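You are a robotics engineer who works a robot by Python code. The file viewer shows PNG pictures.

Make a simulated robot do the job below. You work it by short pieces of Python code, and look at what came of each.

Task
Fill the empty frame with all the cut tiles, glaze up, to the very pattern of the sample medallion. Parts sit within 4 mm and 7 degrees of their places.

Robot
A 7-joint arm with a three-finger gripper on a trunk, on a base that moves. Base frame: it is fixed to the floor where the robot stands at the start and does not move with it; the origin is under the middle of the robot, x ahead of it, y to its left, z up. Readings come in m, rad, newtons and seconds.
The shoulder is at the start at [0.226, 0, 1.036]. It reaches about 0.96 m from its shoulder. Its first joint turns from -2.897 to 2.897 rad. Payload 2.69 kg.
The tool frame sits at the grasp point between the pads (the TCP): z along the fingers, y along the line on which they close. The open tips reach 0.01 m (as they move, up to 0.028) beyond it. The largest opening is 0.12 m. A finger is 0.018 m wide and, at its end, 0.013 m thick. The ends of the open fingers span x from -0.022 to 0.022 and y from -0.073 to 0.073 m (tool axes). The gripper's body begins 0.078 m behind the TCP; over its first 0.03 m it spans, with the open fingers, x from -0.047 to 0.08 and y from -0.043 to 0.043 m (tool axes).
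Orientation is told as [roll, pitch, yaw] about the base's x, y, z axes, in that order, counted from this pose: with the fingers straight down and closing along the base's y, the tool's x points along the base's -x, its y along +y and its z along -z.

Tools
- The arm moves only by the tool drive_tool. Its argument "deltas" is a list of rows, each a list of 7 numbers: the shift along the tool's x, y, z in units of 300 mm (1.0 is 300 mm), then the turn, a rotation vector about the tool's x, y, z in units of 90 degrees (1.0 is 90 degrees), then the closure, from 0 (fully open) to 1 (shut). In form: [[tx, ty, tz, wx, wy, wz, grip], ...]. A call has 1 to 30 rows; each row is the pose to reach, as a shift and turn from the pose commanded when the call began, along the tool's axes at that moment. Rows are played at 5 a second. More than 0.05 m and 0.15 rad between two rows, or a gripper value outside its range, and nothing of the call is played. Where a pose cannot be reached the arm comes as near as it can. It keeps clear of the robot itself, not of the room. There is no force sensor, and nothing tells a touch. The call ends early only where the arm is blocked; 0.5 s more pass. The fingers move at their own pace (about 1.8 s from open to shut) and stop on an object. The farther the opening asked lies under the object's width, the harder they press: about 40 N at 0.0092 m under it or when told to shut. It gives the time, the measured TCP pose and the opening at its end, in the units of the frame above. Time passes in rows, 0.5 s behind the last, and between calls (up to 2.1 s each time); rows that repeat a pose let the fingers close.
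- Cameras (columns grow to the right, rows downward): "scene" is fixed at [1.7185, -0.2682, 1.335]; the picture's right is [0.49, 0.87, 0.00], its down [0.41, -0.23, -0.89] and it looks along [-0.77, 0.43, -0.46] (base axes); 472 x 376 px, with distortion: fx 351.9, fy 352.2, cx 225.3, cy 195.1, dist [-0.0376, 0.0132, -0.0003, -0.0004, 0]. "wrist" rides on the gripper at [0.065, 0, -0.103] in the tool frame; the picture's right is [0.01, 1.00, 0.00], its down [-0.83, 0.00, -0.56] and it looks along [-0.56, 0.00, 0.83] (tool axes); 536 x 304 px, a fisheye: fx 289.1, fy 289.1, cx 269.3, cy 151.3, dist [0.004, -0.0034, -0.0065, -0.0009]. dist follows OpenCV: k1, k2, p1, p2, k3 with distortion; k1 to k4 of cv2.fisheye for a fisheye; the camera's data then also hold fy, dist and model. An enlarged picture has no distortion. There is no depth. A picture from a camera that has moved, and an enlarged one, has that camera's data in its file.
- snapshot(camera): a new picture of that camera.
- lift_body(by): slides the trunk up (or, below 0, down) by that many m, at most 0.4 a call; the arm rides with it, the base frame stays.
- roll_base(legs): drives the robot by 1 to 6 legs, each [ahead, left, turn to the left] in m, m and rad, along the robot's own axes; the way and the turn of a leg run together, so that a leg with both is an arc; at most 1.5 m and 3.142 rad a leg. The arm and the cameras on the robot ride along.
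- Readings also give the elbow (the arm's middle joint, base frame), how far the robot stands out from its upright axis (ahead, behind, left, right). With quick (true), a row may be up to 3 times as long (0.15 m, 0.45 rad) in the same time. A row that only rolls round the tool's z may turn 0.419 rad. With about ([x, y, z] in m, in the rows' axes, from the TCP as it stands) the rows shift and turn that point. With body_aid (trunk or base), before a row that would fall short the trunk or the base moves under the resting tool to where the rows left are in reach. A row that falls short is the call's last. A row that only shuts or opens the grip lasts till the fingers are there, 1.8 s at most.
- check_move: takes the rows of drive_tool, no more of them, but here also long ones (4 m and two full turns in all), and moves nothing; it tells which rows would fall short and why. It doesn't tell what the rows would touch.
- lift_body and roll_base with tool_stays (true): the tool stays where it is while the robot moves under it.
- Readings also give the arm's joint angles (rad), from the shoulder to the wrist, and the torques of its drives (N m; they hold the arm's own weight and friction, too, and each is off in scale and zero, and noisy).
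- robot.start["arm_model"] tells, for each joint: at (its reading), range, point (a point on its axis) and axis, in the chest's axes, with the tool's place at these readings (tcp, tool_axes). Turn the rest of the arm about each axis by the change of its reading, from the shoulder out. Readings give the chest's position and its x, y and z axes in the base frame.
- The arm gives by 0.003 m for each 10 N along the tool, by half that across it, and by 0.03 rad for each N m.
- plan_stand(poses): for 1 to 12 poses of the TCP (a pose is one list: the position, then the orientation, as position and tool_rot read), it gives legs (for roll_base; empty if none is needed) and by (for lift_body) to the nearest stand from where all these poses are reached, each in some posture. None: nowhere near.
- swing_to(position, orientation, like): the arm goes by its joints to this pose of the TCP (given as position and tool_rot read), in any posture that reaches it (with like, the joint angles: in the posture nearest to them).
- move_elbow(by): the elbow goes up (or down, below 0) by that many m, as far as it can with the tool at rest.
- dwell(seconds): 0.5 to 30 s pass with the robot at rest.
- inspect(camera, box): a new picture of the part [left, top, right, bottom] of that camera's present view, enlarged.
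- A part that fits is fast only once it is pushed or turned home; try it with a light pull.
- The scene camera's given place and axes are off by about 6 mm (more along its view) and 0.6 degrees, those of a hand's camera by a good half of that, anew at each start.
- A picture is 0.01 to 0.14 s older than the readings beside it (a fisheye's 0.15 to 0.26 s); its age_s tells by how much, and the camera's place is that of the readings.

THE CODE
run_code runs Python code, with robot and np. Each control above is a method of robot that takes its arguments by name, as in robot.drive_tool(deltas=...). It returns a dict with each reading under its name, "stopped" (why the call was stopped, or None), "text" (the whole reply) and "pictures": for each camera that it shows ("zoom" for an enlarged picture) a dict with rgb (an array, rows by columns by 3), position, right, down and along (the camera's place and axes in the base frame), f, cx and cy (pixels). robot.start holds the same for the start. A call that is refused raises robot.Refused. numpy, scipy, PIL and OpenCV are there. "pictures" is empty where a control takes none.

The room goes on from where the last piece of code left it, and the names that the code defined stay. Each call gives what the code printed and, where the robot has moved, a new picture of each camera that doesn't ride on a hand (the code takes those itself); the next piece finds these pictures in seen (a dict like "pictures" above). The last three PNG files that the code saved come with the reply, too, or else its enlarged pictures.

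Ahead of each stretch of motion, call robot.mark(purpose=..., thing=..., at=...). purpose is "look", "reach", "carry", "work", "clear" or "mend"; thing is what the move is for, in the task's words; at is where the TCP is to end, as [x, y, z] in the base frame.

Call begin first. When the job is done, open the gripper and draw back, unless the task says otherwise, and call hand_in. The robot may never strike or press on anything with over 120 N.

Request:
begin()

```text
The code runs in /workdir/runs/start0.
time: 0.0
position: [0.5779, -0.2487, 1.057]
tool_rot: [0.0, 0.001, -0.001]
gripper_width: 0.1203
joint angles: [1.576, 1.866, -1.115, 1.806, 1.99, -1.92, 0.375]
joint torques: [0.5, 15.6, 8.74, -3.03, 0.05, 0.07, -0.11]
elbow: [0.2546, -0.3395, 1.1561]
trunk travel left (down, up): [-0.613, 0.0]
robot x, y, heading: [-0.0005, 0.0012, 0.002]
stands out: [0.625, 0.306, 0.306, 0.41]
chest position: [0.1258, -0.0003, 1.0356]
chest axes: [[1.0, 0.0, 0.0], [0.0, 1.0, 0.0], [0.0, 0.0, 1.0]]
at 0 s; pictures: scene
```

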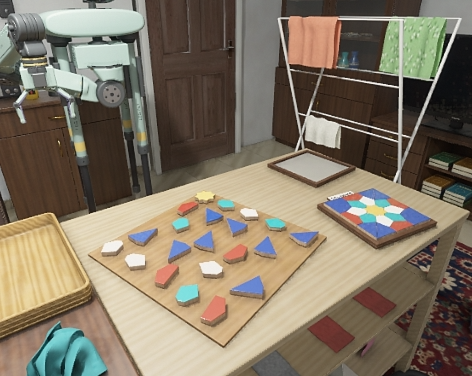

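```python
import json, pickle
from PIL import Image
print(robot.start.keys())
for k,v in robot.start.items():
    if k not in ('pictures',): print(k, v)
print({k:(v if k!='rgb' else v.shape) for k,v in robot.start['pictures']['scene'].items()})
r=robot.inspect(camera='scene', box=[305,175,445,260])
print(r['text'])
print({k:(v if k!='rgb' else v.shape) for k,v in r['pictures']['zoom'].items()})
r2=robot.inspect(camera='scene', box=[80,175,335,355])
r3=robot.inspect(camera='scene', box=[255,135,365,205])
```

```text
dict_keys(['stopped', 'text', 'time', 'position', 'tool_rot', 'gripper_width', 'joint angles', 'joint torques', 'elbow', 'trunk travel left (down, up)', 'robot x, y, heading', 'stands out', 'chest position', 'chest axes', 'pictures', 'arm_model'])
stopped None
text time: 0.0
position: [0.5779, -0.2487, 1.057]
tool_rot: [0.0, 0.001, -0.001]
gripper_width: 0.1203
joint angles: [1.576, 1.866, -1.115, 1.806, 1.99, -1.92, 0.375]
joint torques: [0.5, 15.6, 8.74, -3.03, 0.05, 0.07, -0.11]
elbow: [0.2546, -0.3395, 1.1561]
trunk travel left (down, up): [-0.613, 0.0]
robot x, y, heading: [-0.0005, 0.0012, 0.002]
stands out: [0.625, 0.306, 0.306, 0.41]
chest position: [0.1258, -0.0003, 1.0356]
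chest axes: [[1.0, 0.0, 0.0], [0.0, 1.0, 0.0], [0.0, 0.0, 1.0]]
time 0.0
position [0.5779, -0.2487, 1.057]
tool_rot [0.0, 0.001, -0.001]
gripper_width 0.1203
joint angles [1.576, 1.866, -1.115, 1.806, 1.99, -1.92, 0.375]
joint torques [0.5, 15.6, 8.74, -3.03, 0.05, 0.07, -0.11]
elbow [0.2546, -0.3395, 1.1561]
trunk travel left (down, up) [-0.613, 0.0]
robot x, y, heading [-0.0005, 0.0012, 0.002]
stands out [0.625, 0.306, 0.306, 0.41]
chest position [0.1258, -0.0003, 1.0356]
chest axes [[1.0, 0.0, 0.0], [0.0, 1.0, 0.0], [0.0, 0.0, 1.0]]
arm_model {'at': [1.57621, 1.86611, -1.11457, 1.80659, 1.98898, -1.91951, 0.37507], 'range': [[-2.86234, 2.86234], [-1.15192, 2.16421], [-2.56563, 2.56563], [0.03491, 2.56563], [-2.86234, 2.86234], [-2.00713, 2.00713], [-3.00197, 3.00197]], 'point': [[0.1, 0.0, 0.1], [0.1, 0.0, 0.0], [0.0995, -0.1033, 0.0314], [0.1299, -0.3401, 0.1196], [0.2379, -0.3323, 0.1725], [0.452, -0.2482, 0.2561], [0.452, -0.2482, 0.1861]], 'axis': [[0.0, 0.0, -1.0], [-1.0, 0.0053, 0.0], [-0.0051, -0.9567, 0.291], [-0.4391, 0.2636, 0.8589], [0.8748, 0.3434, 0.3418], [0.3655, -0.9308, -0.0002], [0.0, 0.0002, -1.0]], 'slides': [False, False, False, False, False, False, False], 'tcp': [0.452, -0.2482, 0.0207], 'tool_axes': [[-1.0, 0.0009, 0.0], [0.0009, 1.0, 0.0002], [0.0, 0.0002, -1.0]]}
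{'position': array([ 1.7185, -0.2682,  1.335 ]), 'right': array([0.4858, 0.8741, 0.    ]), 'down': array([ 0.4055, -0.2253, -0.8859]), 'along': array([-0.7743,  0.4303, -0.4639]), 'f': 351.9, 'cx': 225.3, 'cy': 195.1, 'fy': 352.2, 'dist': array([-0.0376,  0.0132, -0.0003, -0.0004,  0.    ]), 'model': 'radial', 'age_s': 0.05, 'rgb': (376, 472, 3)}
3.30 times; it has an f, cx and cy of its own
{'position': array([ 1.7185, -0.2682,  1.335 ]), 'right': array([0.4858, 0.8741, 0.    ]), 'down': array([ 0.4055, -0.2253, -0.8859]), 'along': array([-0.7743,  0.4303, -0.4639]), 'f': 1160.1, 'cx': -263.4, 'cy': 113.0, 'age_s': 0.05, 'rgb': (376, 472, 3)}
at 0 s; pictures: 002_zoom.png, 003_zoom.png, 004_zoom.png
```

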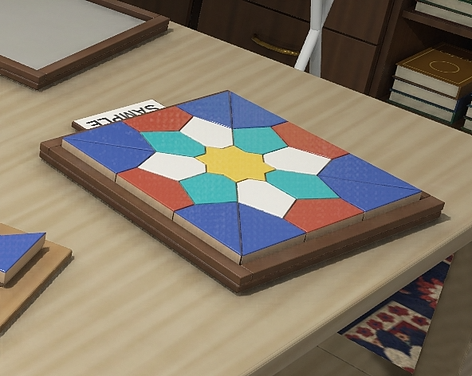

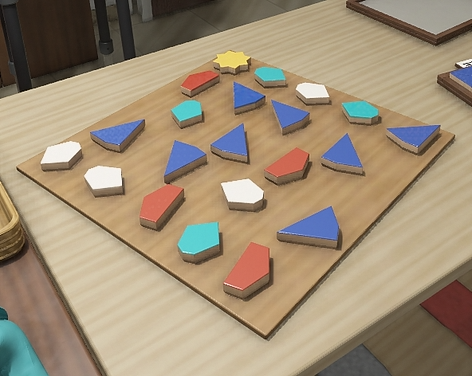

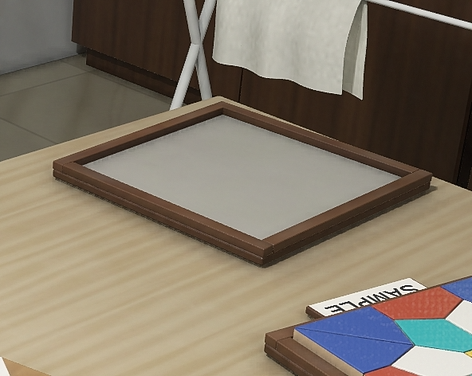

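```python
import cv2, os
def mosaic(cam_name, box, tw, th, scale=6):
    pass
w=robot.snapshot(camera='wrist')
print(w['text'])
pw=w['pictures']['wrist']
print({k:(v if k!='rgb' else v.shape) for k,v in pw.items()})
Image.fromarray(pw['rgb']).resize((1072,608),Image.LANCZOS).save('w0.png')
S0=robot.start['pictures']['scene']
Image.fromarray(S0['rgb']).resize((1416,1128),Image.LANCZOS).save('s0.png')
# 6x mosaic of scene in an ideal pinhole
def zoom_mosaic(camera, box, step=(70,55), size=(78,62)):
    tiles=[]
    for y in np.arange(box[1],box[3],step[1]):
        for x in np.arange(box[0],box[2],step[0]):
            b=[float(x),float(y),float(x+size[0]),float(y+size[1])]
            try:
                z=robot.inspect(camera=camera,box=b)['pictures']['zoom']
                tiles.append(z)
            except Exception as e:
                print(b,e)
    return tiles
ST=zoom_mosaic('scene',[75,140,440,355],step=(64,50))
print(len(ST),[ (round(z['f']),round(z['cx']),round(z['cy'])) for z in ST])
```

```text
taken
{'position': array([ 0.513 , -0.2483,  1.1597]), 'right': array([-3.8e-03,  1.0e+00,  5.0e-04]), 'down': array([0.8308, 0.0028, 0.5566]), 'along': array([ 0.5566,  0.0026, -0.8308]), 'f': 289.1, 'cx': 269.3, 'cy': 151.3, 'fy': 289.1, 'dist': array([ 0.004 , -0.0034, -0.0065, -0.0009]), 'model': 'fisheye', 'age_s': 0.211, 'rgb': (304, 536, 3)}
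[395.0, 140.0, 473.0, 202.0] 473.0 is not a number from 0 to 472
[395.0, 190.0, 473.0, 252.0] 473.0 is not a number from 0 to 472
[395.0, 240.0, 473.0, 302.0] 473.0 is not a number from 0 to 472
[395.0, 290.0, 473.0, 352.0] 473.0 is not a number from 0 to 472
[75.0, 340.0, 153.0, 402.0] 402.0 is not a number from 0 to 376
[139.0, 340.0, 217.0, 402.0] 402.0 is not a number from 0 to 376
[203.0, 340.0, 281.0, 402.0] 402.0 is not a number from 0 to 376
[267.0, 340.0, 345.0, 402.0] 402.0 is not a number from 0 to 376
[331.0, 340.0, 409.0, 402.0] 402.0 is not a number from 0 to 376
[395.0, 340.0, 473.0, 402.0] 473.0 is not a number from 0 to 472
20 [(2106, 906, 333), (2122, 522, 334), (2125, 135, 334), (2111, -250, 333), (2086, -629, 332), (2104, 905, 32), (2122, 522, 32), (2125, 135, 32), (2111, -250, 32), (2086, -629, 33), (2097, 904, -267), (2116, 522, -270), (2120, 135, -270), (2106, -250, -269), (2077, -627, -264), (2082, 901, -563), (2098, 520, -567), (2104, 135, -569), (2087, -248, -564), (2068, -626, -561)]
at 0 s; pictures: w0.png, s0.png
```

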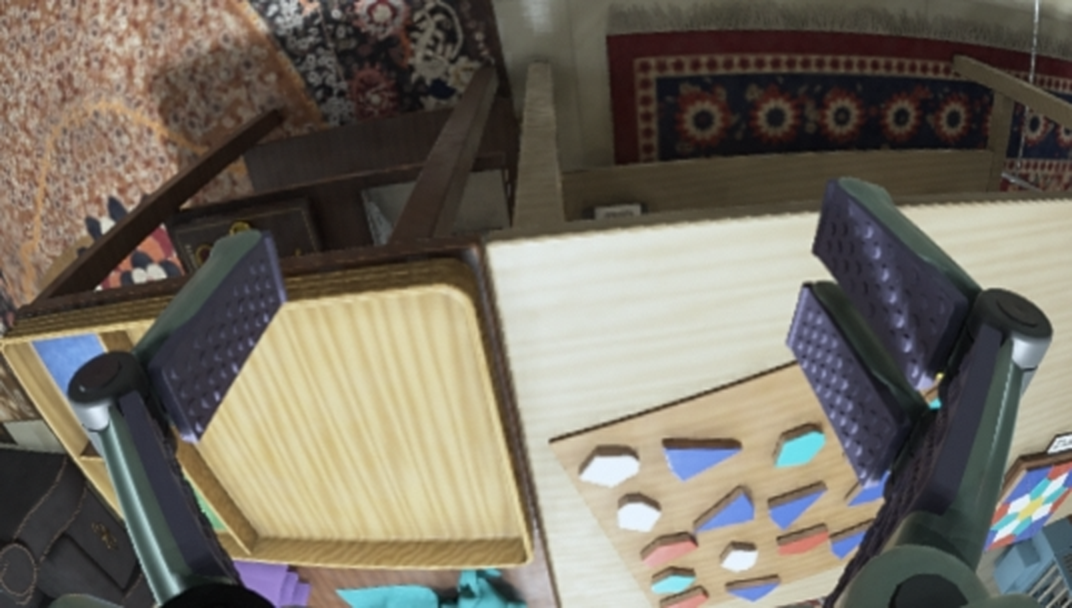

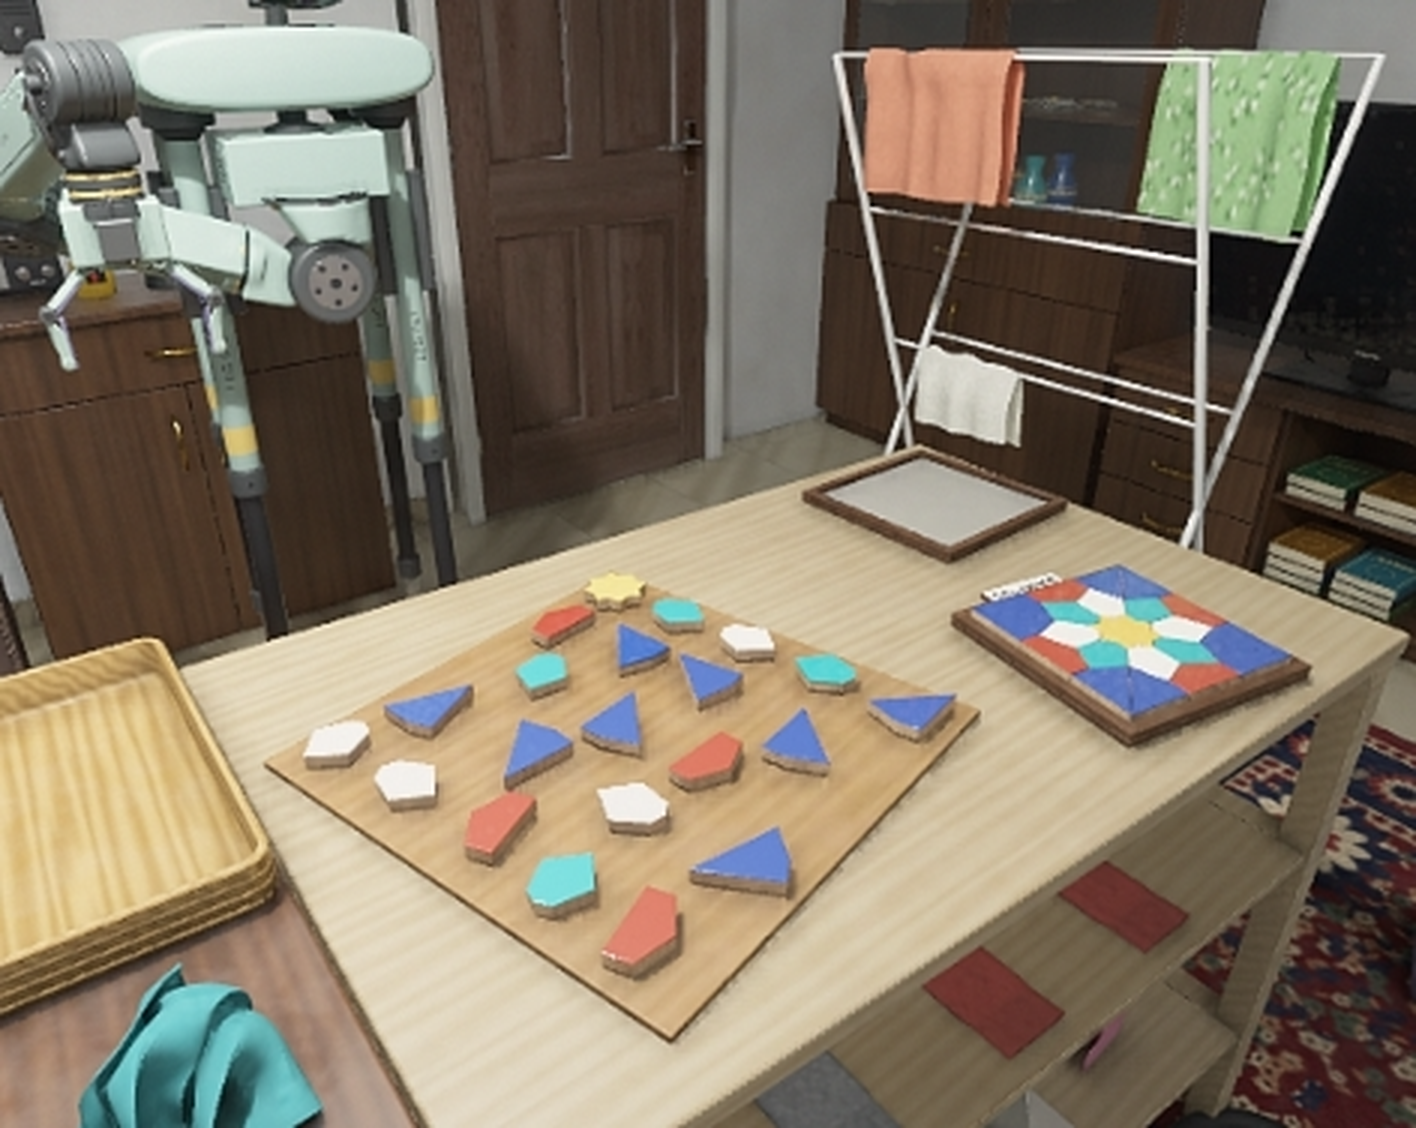

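```python
from scipy.spatial.transform import Rotation as Rot
from scipy.optimize import least_squares
def camR(p): 
    M=np.stack([p['right'],p['down'],p['along']],1)
    u,s,vt=np.linalg.svd(M); return u@vt
def project(p,X):
    X=np.asarray(X,float); sh=X.shape[:-1]
    c=(X.reshape(-1,3)-p['position'])@camR(p)
    x=c[:,0]/c[:,2]; y=c[:,1]/c[:,2]
    m=p.get('model')
    if m=='fisheye':
        rr=np.hypot(c[:,0],c[:,1]); th=np.arctan2(rr,c[:,2]); k=p['dist']
        td=th*(1+k[0]*th**2+k[1]*th**4+k[2]*th**6+k[3]*th**8)
        x=c[:,0]/np.maximum(rr,1e-12)*td; y=c[:,1]/np.maximum(rr,1e-12)*td
    elif m=='radial':
        k1,k2,p1,p2,k3=p['dist']; r2=x*x+y*y; g=1+k1*r2+k2*r2**2+k3*r2**3
        x,y=x*g+2*p1*x*y+p2*(r2+2*x*x), y*g+p1*(r2+2*y*y)+2*p2*x*y
    uv=np.stack([p['f']*x+p['cx'],p.get('fy',p['f'])*y+p['cy']],-1)
    return uv.reshape(sh+(2,))
def rays(p,uv):
    uv=np.asarray(uv,float).reshape(-1,2)
    x=(uv[:,0]-p['cx'])/p['f']; y=(uv[:,1]-p['cy'])/p.get('fy',p['f'])
    m=p.get('model')
    if m=='fisheye':
        td=np.hypot(x,y); th=td.copy(); k=p['dist']
        for _ in range(20): th=td/(1+k[0]*th**2+k[1]*th**4+k[2]*th**6+k[3]*th**8)
        s=np.sin(th)/np.maximum(td,1e-12); d=np.stack([x*s,y*s,np.cos(th)],-1)
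    else:
        if m=='radial':
            q=cv2.undistortPoints(np.stack([x,y],-1)[:,None],np.eye(3),np.array(p['dist']))[:,0]; x,y=q[:,0],q[:,1]
        d=np.stack([x,y,np.ones_like(x)],-1); d/=np.linalg.norm(d,axis=1,keepdims=True)
    return d@camR(p).T
def onplane(p,uv,z):
    d=rays(p,uv); t=(z-p['position'][2])/d[:,2]
    return p['position']+d*t[:,None]
def tri(ps,uvs):
    A=np.zeros((3,3)); b=np.zeros(3); ds=[]
    for p,uv in zip(ps,uvs):
        d=rays(p,uv)[0]; M=np.eye(3)-np.outer(d,d); A+=M; b+=M@p['position']; ds.append(M)
    X=np.linalg.solve(A,b)
    return X,[np.linalg.norm(M@(X-p['position'])) for M,p in zip(ds,ps)]
np.set_printoptions(precision=4,suppress=True,linewidth=160)
for a,b in [((265,765),(551,440)),((337,738),(609,469)),((405,779),(639,515)),((541,668),(800,449)),((633,800),(740,558))]:
    print(tri([S0,pw],[(np.array(a)+.5)/3-.5,(np.array(b)+.5)/2-.5]))
def ortho(pics,z,x0,x1,y0,y1,res=0.0005):
    # image: up = +x, left=+y
    xs=np.arange(x1,x0,-res); ys=np.arange(y1,y0,-res)
    X=np.stack([*np.meshgrid(xs,ys,indexing='ij'),np.full((len(xs),len(ys)),z)],-1)
    acc=np.zeros(X.shape[:2]+(3,)); W=np.zeros(X.shape[:2])
    for p in pics:
        uv=project(p,X).astype(np.float32); h,w=p['rgb'].shape[:2]
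        wt=np.clip(np.minimum(np.minimum(uv[...,0],w-1-uv[...,0]),np.minimum(uv[...,1],h-1-uv[...,1])),0,30)
        wt*=((X-p['position'])@p['along']>0)
        if wt.max()==0: continue
        im=cv2.remap(p['rgb'],uv[...,0],uv[...,1],cv2.INTER_CUBIC)
        acc+=im*wt[...,None]; W+=wt
    return (acc/np.maximum(W,1e-9)[...,None]).astype(np.uint8)
for b in ([385,150,463,212],[385,190,463,252],[385,230,463,292],[170,314,248,376]):
    ST.append(robot.inspect(camera='scene',box=b)['pictures']['zoom'])
```

```text
(array([ 0.9192, -0.23  ,  0.7864]), [np.float64(0.005354770555412589), np.float64(0.005354770555412568)])
(array([ 0.9406, -0.1727,  0.8063]), [np.float64(0.007335993063026762), np.float64(0.007335993063026842)])
(array([ 1.0214, -0.1354,  0.805 ]), [np.float64(0.005149317397818625), np.float64(0.005149317397818708)])
(array([0.9266, 0.021 , 0.8072]), [np.float64(0.007360407099637885), np.float64(0.007360407099637851)])
(array([1.1354, 0.0111, 0.8045]), [np.float64(0.0069208398018708), np.float64(0.006920839801870916)])
at 0 s; pictures: 027_zoom.png, 028_zoom.png, 029_zoom.png
```

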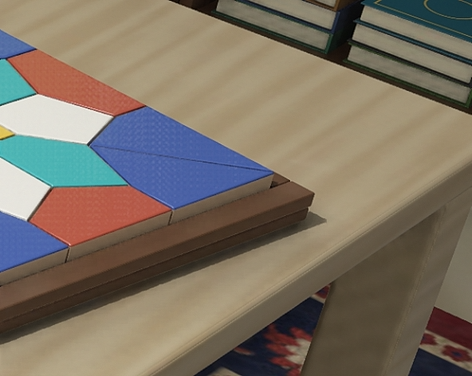

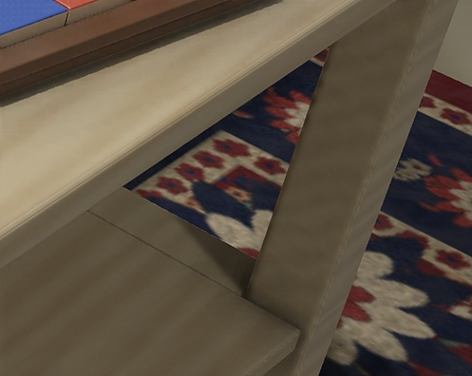

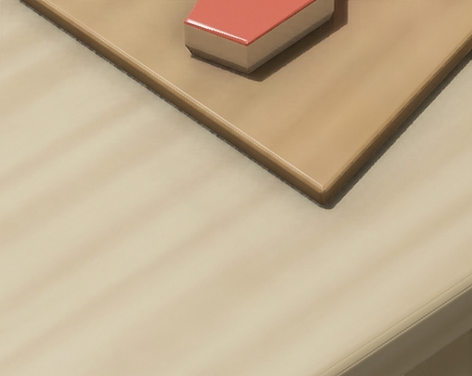

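```python
def grid(im,x1,y1,res,step=0.1):
    im=im.copy(); h,w=im.shape[:2]
    for x in np.arange(np.ceil((x1-h*res)/step)*step,x1,step):
        r=int(round((x1-x)/res)); cv2.line(im,(0,r),(12,r),(255,0,0),1); cv2.putText(im,'%.2f'%x,(14,r+4),0,0.45,(255,0,0),1)
    for y in np.arange(np.ceil((y1-w*res)/step)*step,y1,step):
        c=int(round((y1-y)/res)); cv2.line(im,(c,0),(c,12),(255,0,0),1); cv2.putText(im,'%.2f'%y,(c-15,26),0,0.45,(255,0,0),1)
    return im
o=ortho(ST,0.805,0.6,1.45,-0.35,0.95,0.001)
Image.fromarray(grid(o,1.45,0.95,0.001)).save('o1.png')
o=ortho(ST,0.805,1.0,1.4,0.35,0.75,0.0004)
Image.fromarray(grid(o,1.4,0.75,0.0004,0.05)).save('o2.png')
o=ortho(ST,0.805,0.75,1.4,-0.25,0.4,0.0005)
Image.fromarray(grid(o,1.4,0.4,0.0005,0.05)).save('o3.png')
```

```text
at 0 s; pictures: o1.png, o2.png, o3.png
```

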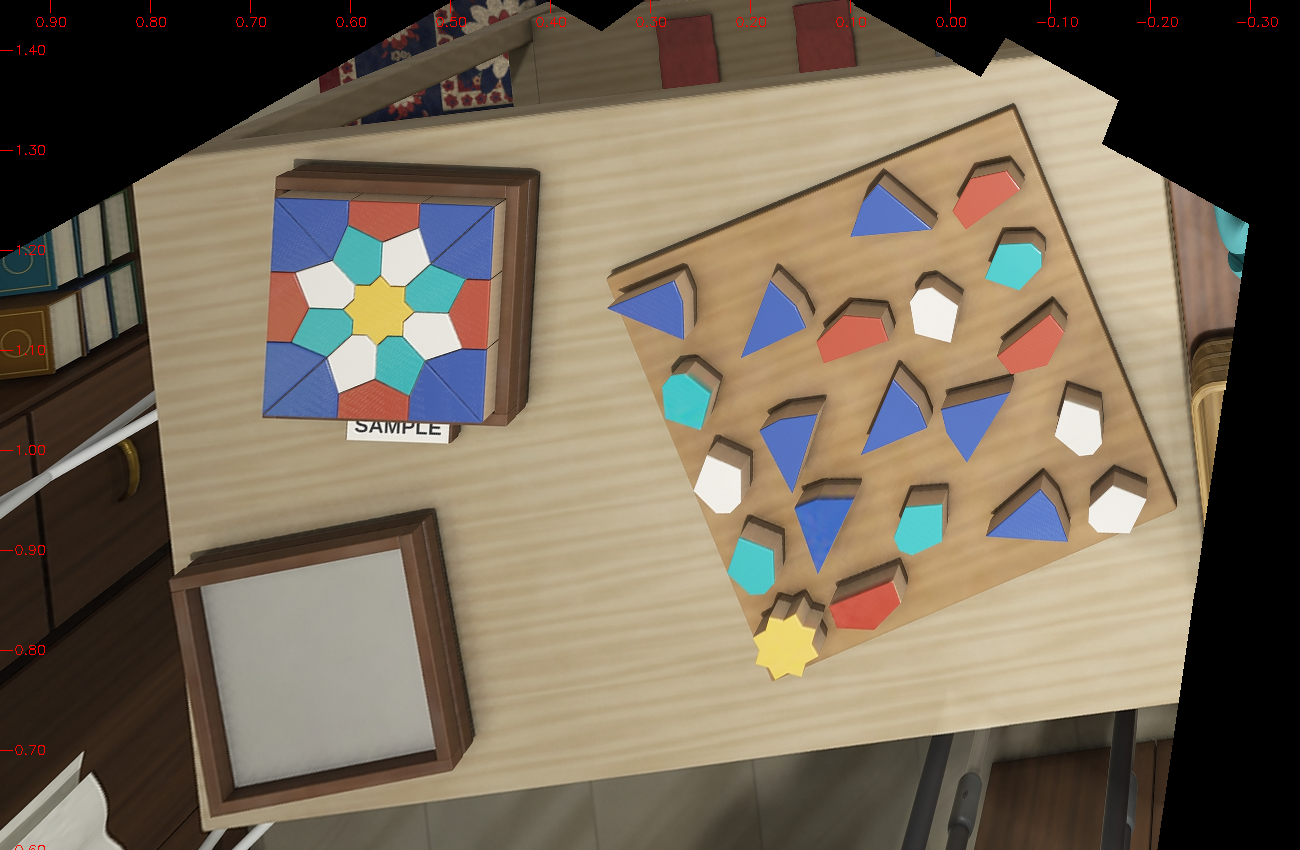

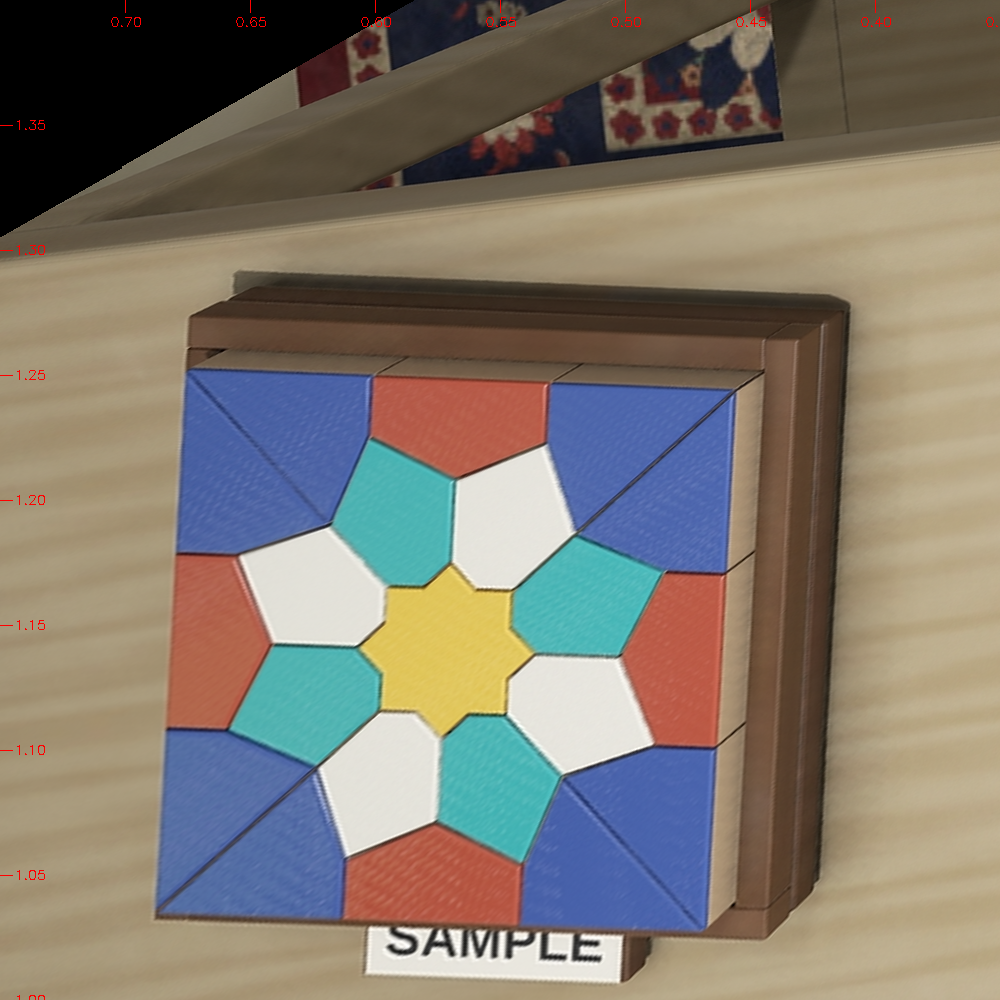

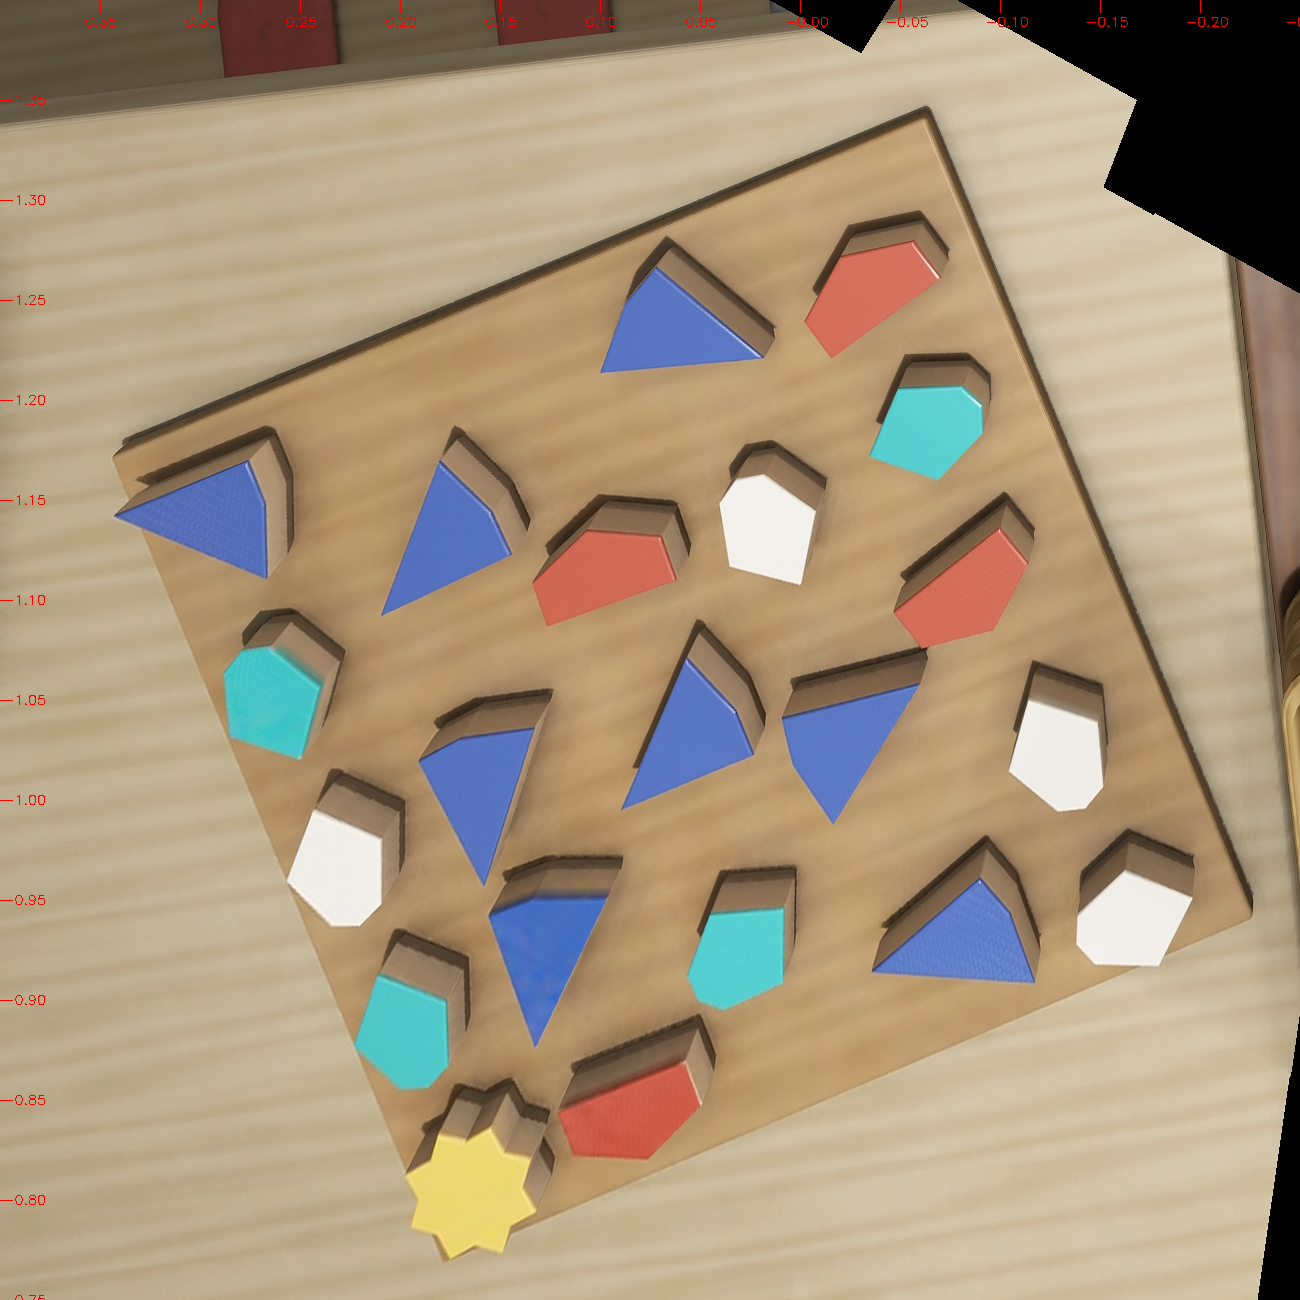

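```python
def zoomsave(cam,box,name,k=2):
    z=robot.inspect(camera=cam,box=box)['pictures']['zoom']
    im=Image.fromarray(z['rgb']); im.resize((im.width*k,im.height*k),Image.BICUBIC).save(name); return z
zA=zoomsave('scene',[165,268,243,330],'a.png',3)
zB=zoomsave('scene',[340,195,418,257],'b.png',3)
zC=zoomsave('scene',[265,140,343,202],'c.png',3)
```

```text
at 0 s; pictures: a.png, b.png, c.png
```

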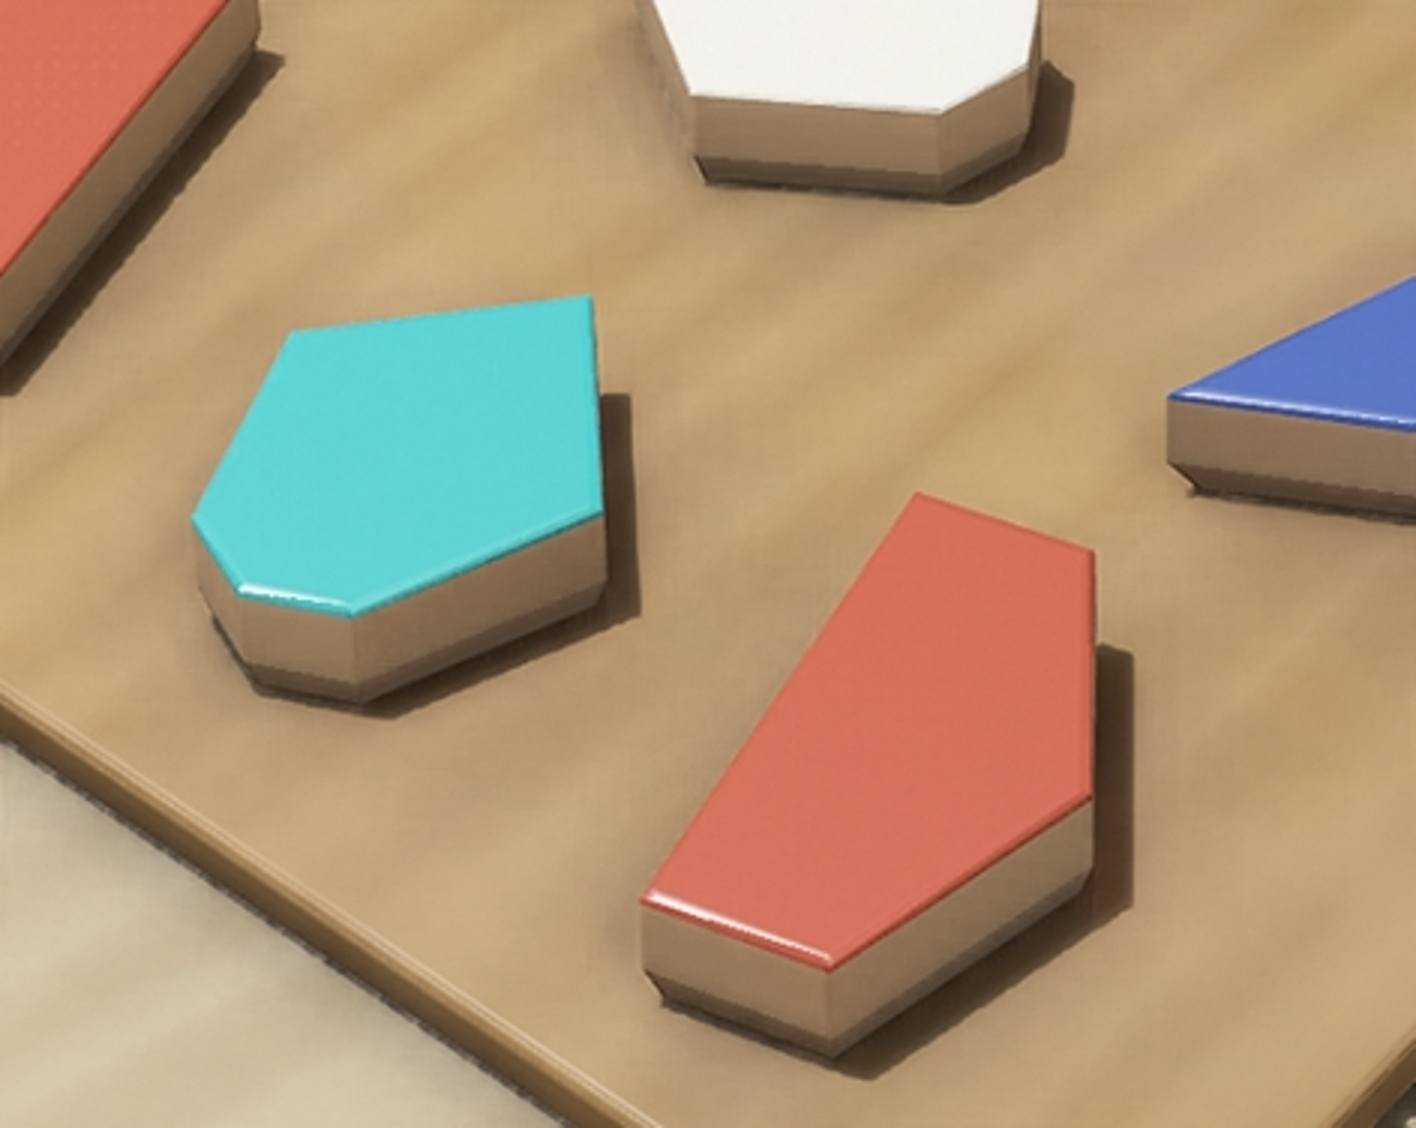

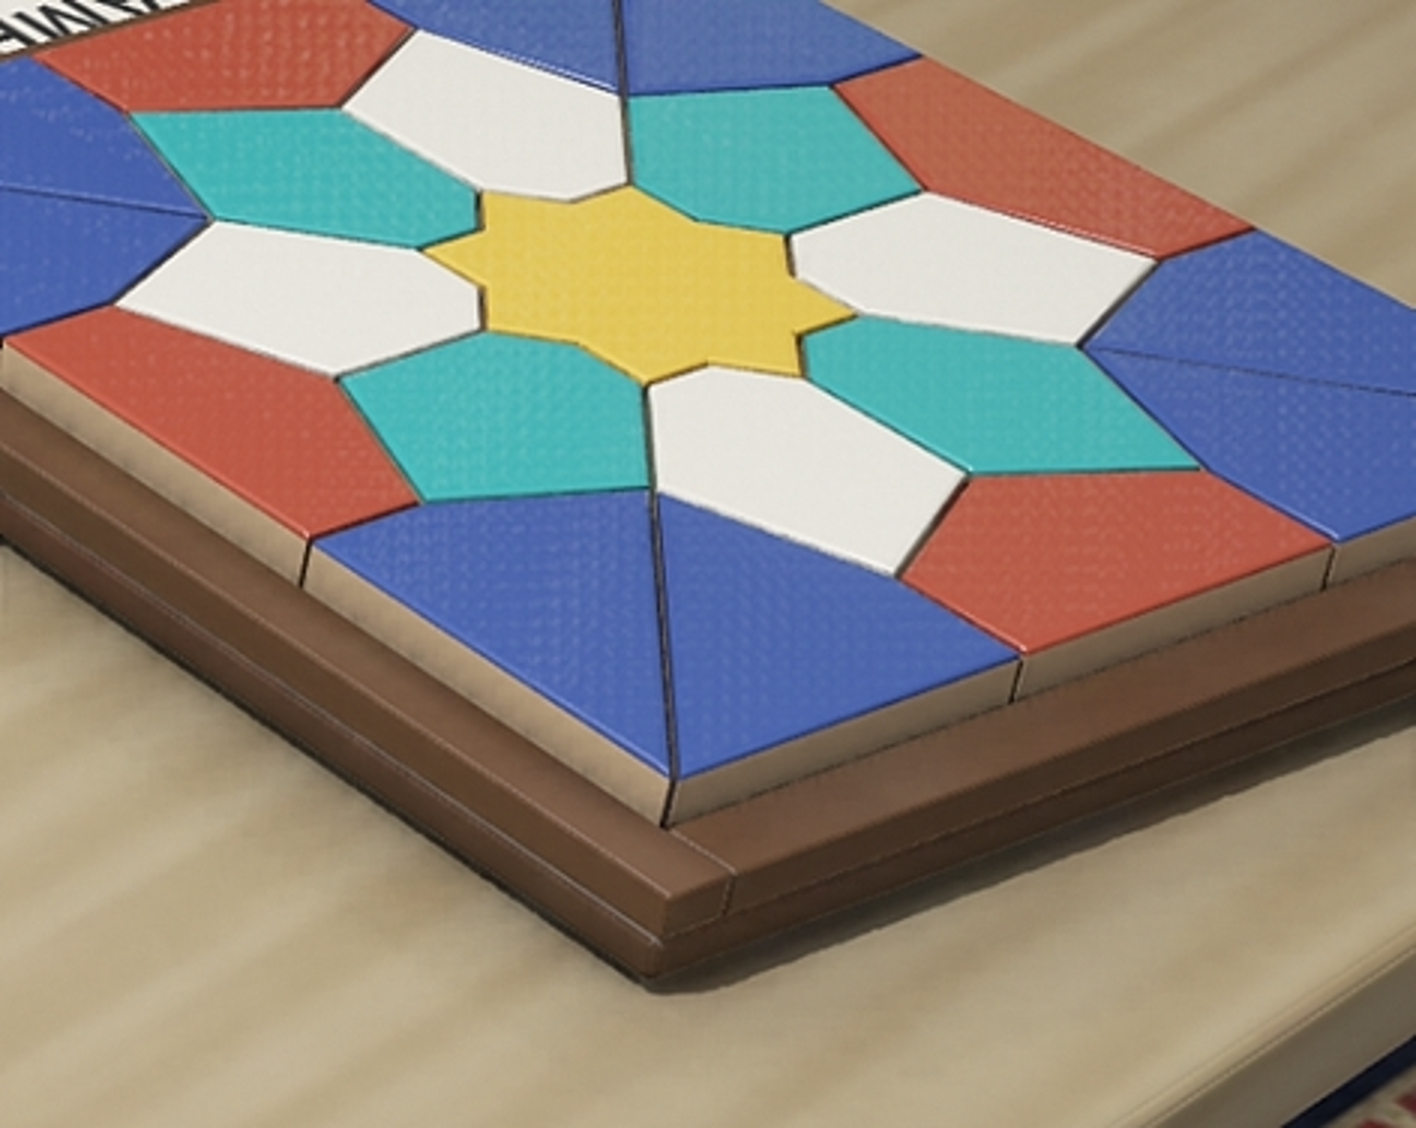

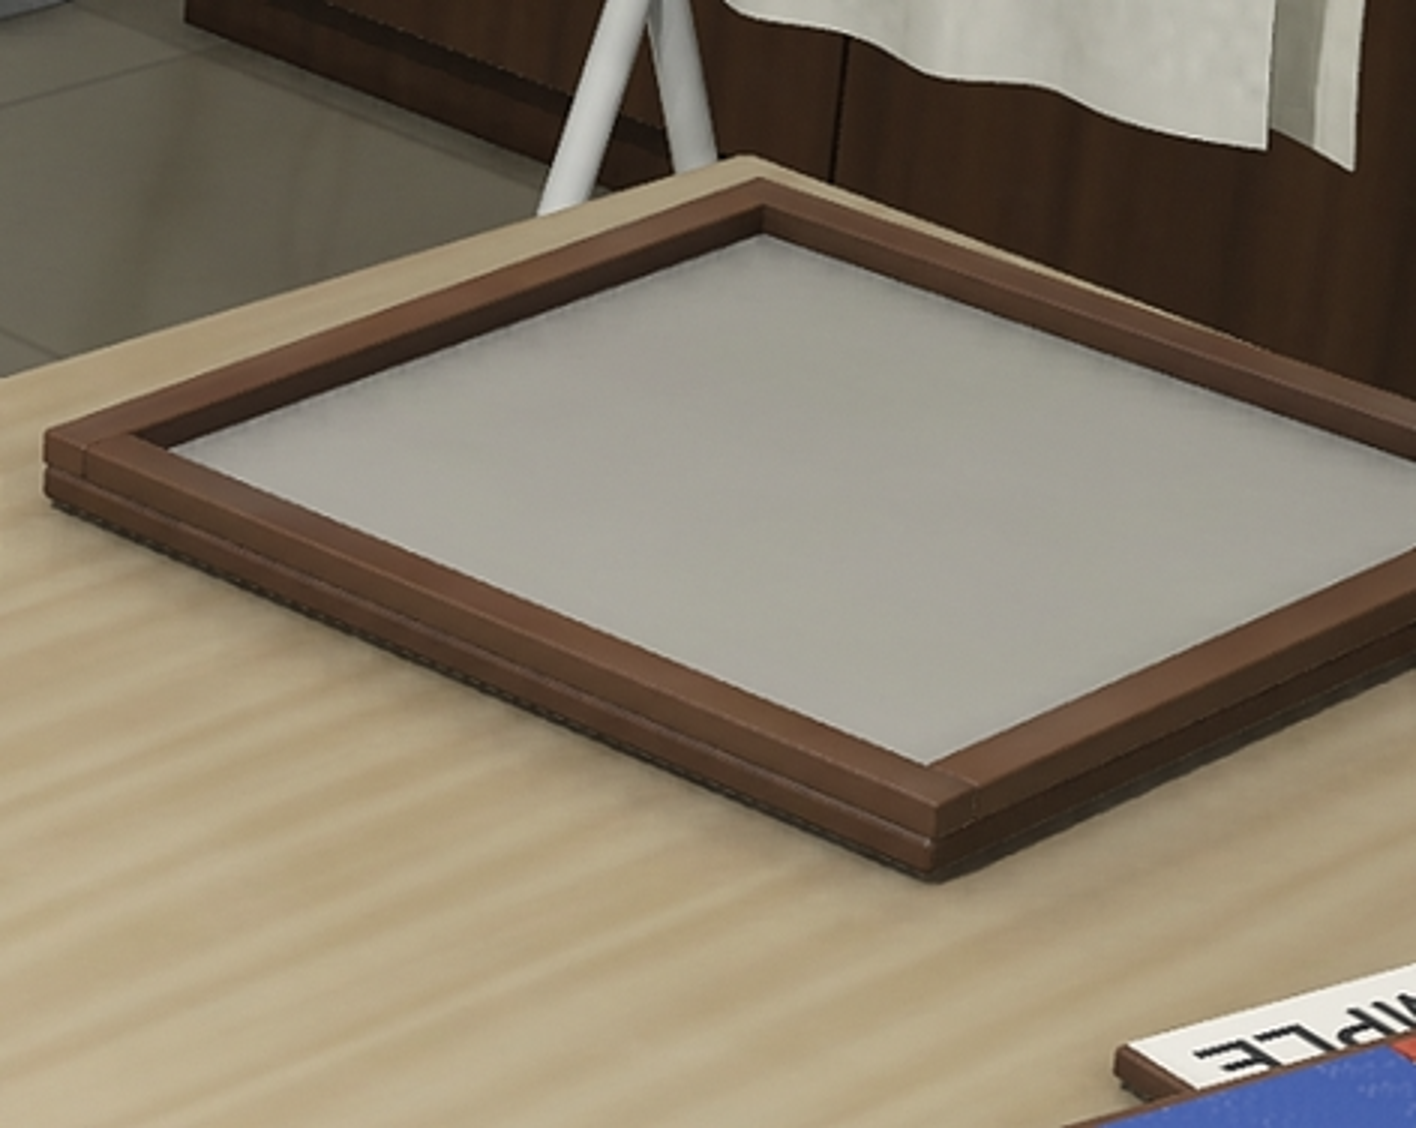

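```python
def up(uv,k): return (np.array(uv,float)+.5)/k-.5
def vert_h(p,top,others,z,k=3):
    X=onplane(p,up(top,k),z)[0]; out=[]
    for o in others:
        d=rays(p,up(o,k))[0]; t=np.linalg.norm(X[:2]-p['position'][:2])/np.linalg.norm(d[:2]); out.append(round(1000*(z-(p['position'][2]+t*d[2])),2))
    return X,out
print('red',vert_h(zA,(829,965),[(831,1040),(832,1057)],0.805))
print('teal',vert_h(zA,(355,612),[(359,685),(361,704)],0.805))
print('blue',vert_h(zA,(1170,396),[(1170,464),(1194,488)],0.805))
print('sample',vert_h(zB,(672,778),[(665,826)],0.808))
print('sample rim',vert_h(zB,(665,897),[(662,938),(657,978)],0.800))
print('frame rim',vert_h(zC,(937,804),[(934,840),(931,876)],0.800), vert_h(zC,(764,205),[(762,234)],0.800))
# sample vertices from o2 (z=0.805)
def o2xy(c,r): return np.array([1.4-r*0.0004,0.75-c*0.0004])
corn=[(187,369),(735,390),(707,930),(155,917)]
C=np.array([o2xy(*c) for c in corn]); print(np.linalg.norm(C-np.roll(C,1,0),axis=1),np.linalg.norm(C[0]-C[2]),np.linalg.norm(C[1]-C[3]))
o=ortho(ST,0.797,0.58,1.0,0.42,0.86,0.0004)
Image.fromarray(grid(o,1.0,0.86,0.0004,0.05)).save('o2.png')
print(robot.plan_stand(poses=[[1.25,-0.04,0.83,0,0,0],[0.93,-0.17,0.83,0,0,0],[1.14,0.3,0.83,0,0,0],[0.85,0.74,0.83,0,0,0],[0.68,0.71,0.83,0,0,0]])['text'])
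print(robot.plan_stand(poses=[[1.14,0.3,0.83,0,0,0],[0.85,0.74,0.83,0,0,0],[0.68,0.71,0.83,0,0,0],[0.93,-0.17,0.83,0,0,0]])['text'])
```

```text
red (array([ 1.279 , -0.0564,  0.805 ]), [np.float64(11.25), np.float64(13.82)])
teal (array([ 1.2068, -0.0804,  0.805 ]), [np.float64(11.25), np.float64(14.22)])
blue (array([1.2215, 0.0184, 0.805 ]), [np.float64(10.72), np.float64(14.48)])
sample (array([1.2463, 0.452 , 0.808 ]), [np.float64(8.38)])
sample rim (array([1.2594, 0.4372, 0.8   ]), [np.float64(6.99), np.float64(13.94)])
frame rim (array([0.9089, 0.5472, 0.8   ]), [np.float64(7.71), np.float64(15.46)]) (array([0.6386, 0.7369, 0.8   ]), [np.float64(7.34)])
[0.2196 0.2194 0.2163 0.2209] 0.3059728092494494 0.3134655323955092
legs: [[0.45, 0.225, 0.0]]
by: 0.0
legs: [[0.375, 0.225, 0.0]]
by: 0.0
at 0 s; pictures: scene, o2.png
```

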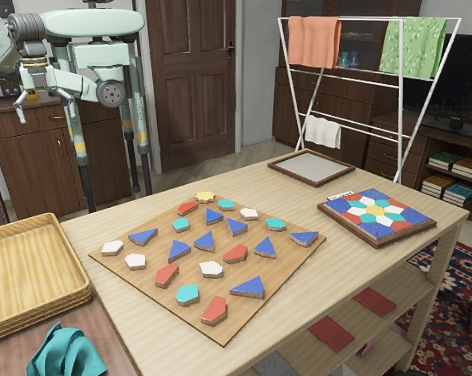

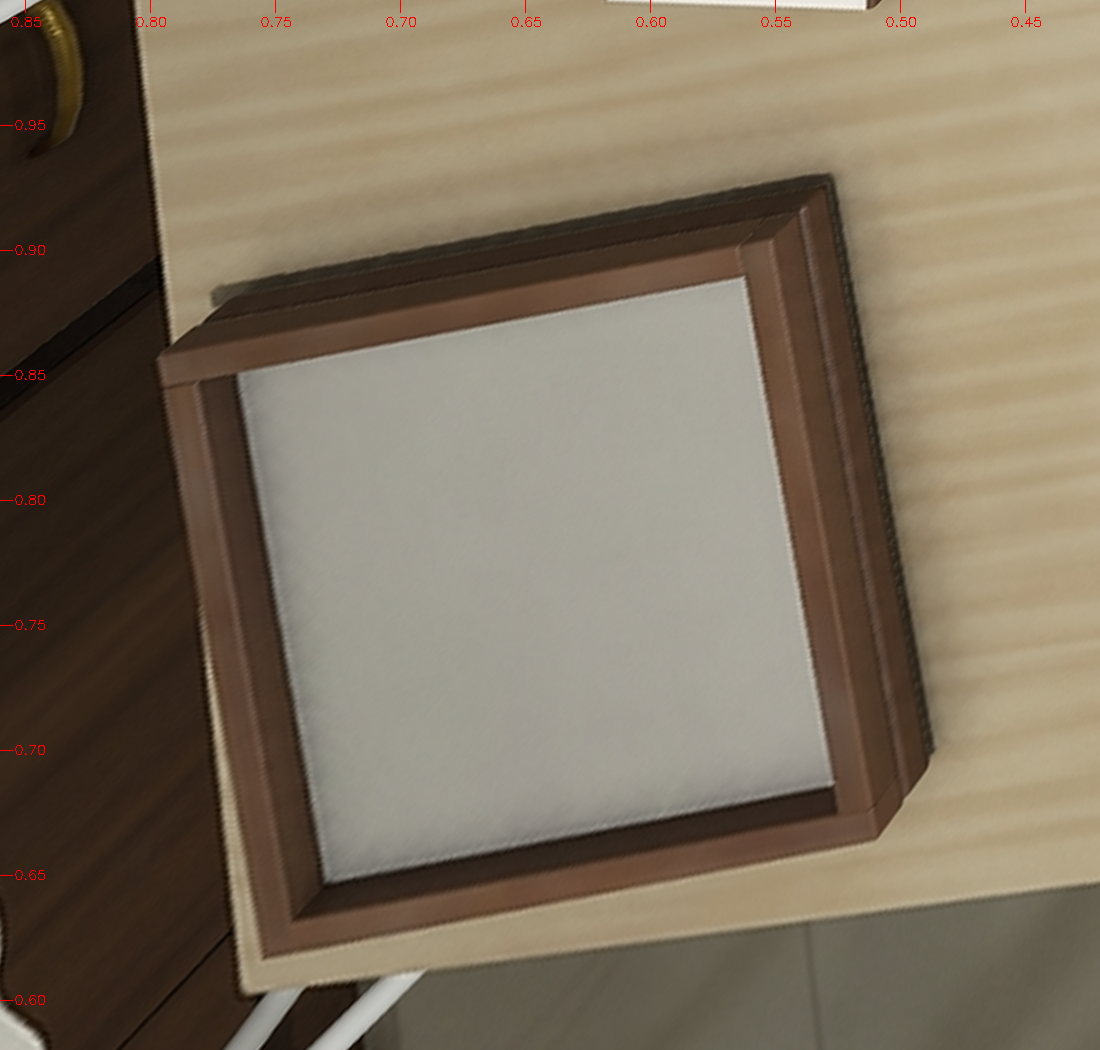

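```python
AM=robot.start['arm_model']
q0=np.array(AM['at']); QR=np.array(AM['range']); PT=np.array(AM['point']); AX=np.array(AM['axis']); AX/=np.linalg.norm(AX,axis=1,keepdims=True)
def fk(q,full=False):
    R=np.eye(3); t=np.zeros(3); pts=[]; axs=[]
    for i in range(7):
        pts.append(R@PT[i]+t); axs.append(R@AX[i])
        Ri=Rot.from_rotvec(AX[i]*(q[i]-q0[i])).as_matrix()
        t=t+R@(PT[i]-Ri@PT[i]); R=R@Ri
    p=R@np.array(AM['tcp'])+t; Rt=R@np.array(AM['tool_axes']).T
    return (p,Rt,np.array(pts),np.array(axs)) if full else (p,Rt)
for e in (0.035,0.1,0.2,0.3,0.4,0.5,0.7,0.9,1.2):
    q=q0.copy(); q[3]=e; _,_,pts,_=fk(q,True); print(e,np.linalg.norm(pts[5]-pts[1]))
R0=np.diag([-1.,1,-1])
def Rtool(rpy): return Rot.from_euler('xyz',rpy).as_matrix()@R0
cur=robot.start
def rowto(p,rpy,g,frm=None):
    P0=np.array(cur['position']) if frm is None else frm[0]; Rc=Rtool(cur['tool_rot']) if frm is None else frm[1]
    return [*(Rc.T@(np.array(p)-P0)/0.3),*(Rot.from_matrix(Rc.T@Rtool(rpy)).as_rotvec()/(np.pi/2)),g]
for d in (0.62,0.66,0.69,0.71,0.73):
    print(d,robot.check_move(deltas=[rowto([0.226+d,0,0.85],[0,0,0],0)])['text'])
for d in (0.66,0.69,0.71):
    print(d,robot.check_move(deltas=[rowto([0.6,0,0.87],[0,0,0],0),rowto([0.226+d*np.cos(1.2),d*np.sin(1.2),0.85],[0,0,0],0)])['text'])
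print(onplane(S0,[[62,220],[290,150]],0.783))
```

```text
0.035 0.721131393361664
0.1 0.722632557318698
0.2 0.7234514360882353
0.3 0.7224620630463598
0.4 0.7196669111104725
0.5 0.7150729667048741
0.7 0.7005390977039703
0.9 0.6790056736617881
1.2 0.6340706315820254
0.62 every row is in reach
0.66 every row is in reach
0.69 every row is in reach
0.71 every row is in reach
0.73 would fall short: row 1 (row 1: the arm is stretched; short by 0.01 m and 0.0 rad; no clear posture reaches the last pose from here; it does with the base 0.1 m ahead and 0.0 to the left; it does with the tool turned by [0.0, -0.262, 0.0] rad about the base axes; with body_aid the robot looks for a place from which the rows are in reach)
0.66 every row is in reach
0.69 every row is in reach
0.71 every row is in reach
[[ 0.7    -0.2622  0.783 ]
 [ 0.5572  0.7094  0.783 ]]
at 0 s; pictures: scene
```

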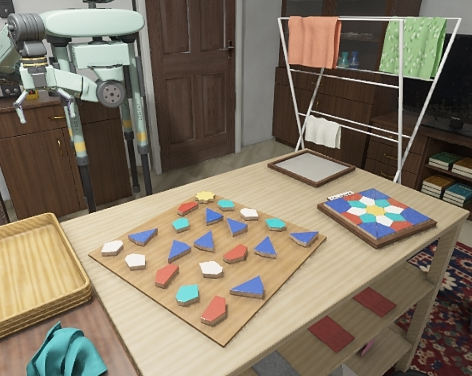

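```python
z1=zoomsave('scene',[0,0,260,215],'a.png',2)
z2=zoomsave('wrist',[230,0,536,175],'b.png',2)
zf=zoomsave('scene',[0,55,85,130],'c.png',2)
print(onplane(pw,up([[490,240],[810,212],[1060,198]],2),0.783))
```

```text
[[ 0.7097 -0.2834  0.783 ]
 [ 0.6806 -0.0398  0.783 ]
 [ 0.6423  0.252   0.783 ]]
at 0 s; pictures: a.png, b.png, c.png
```

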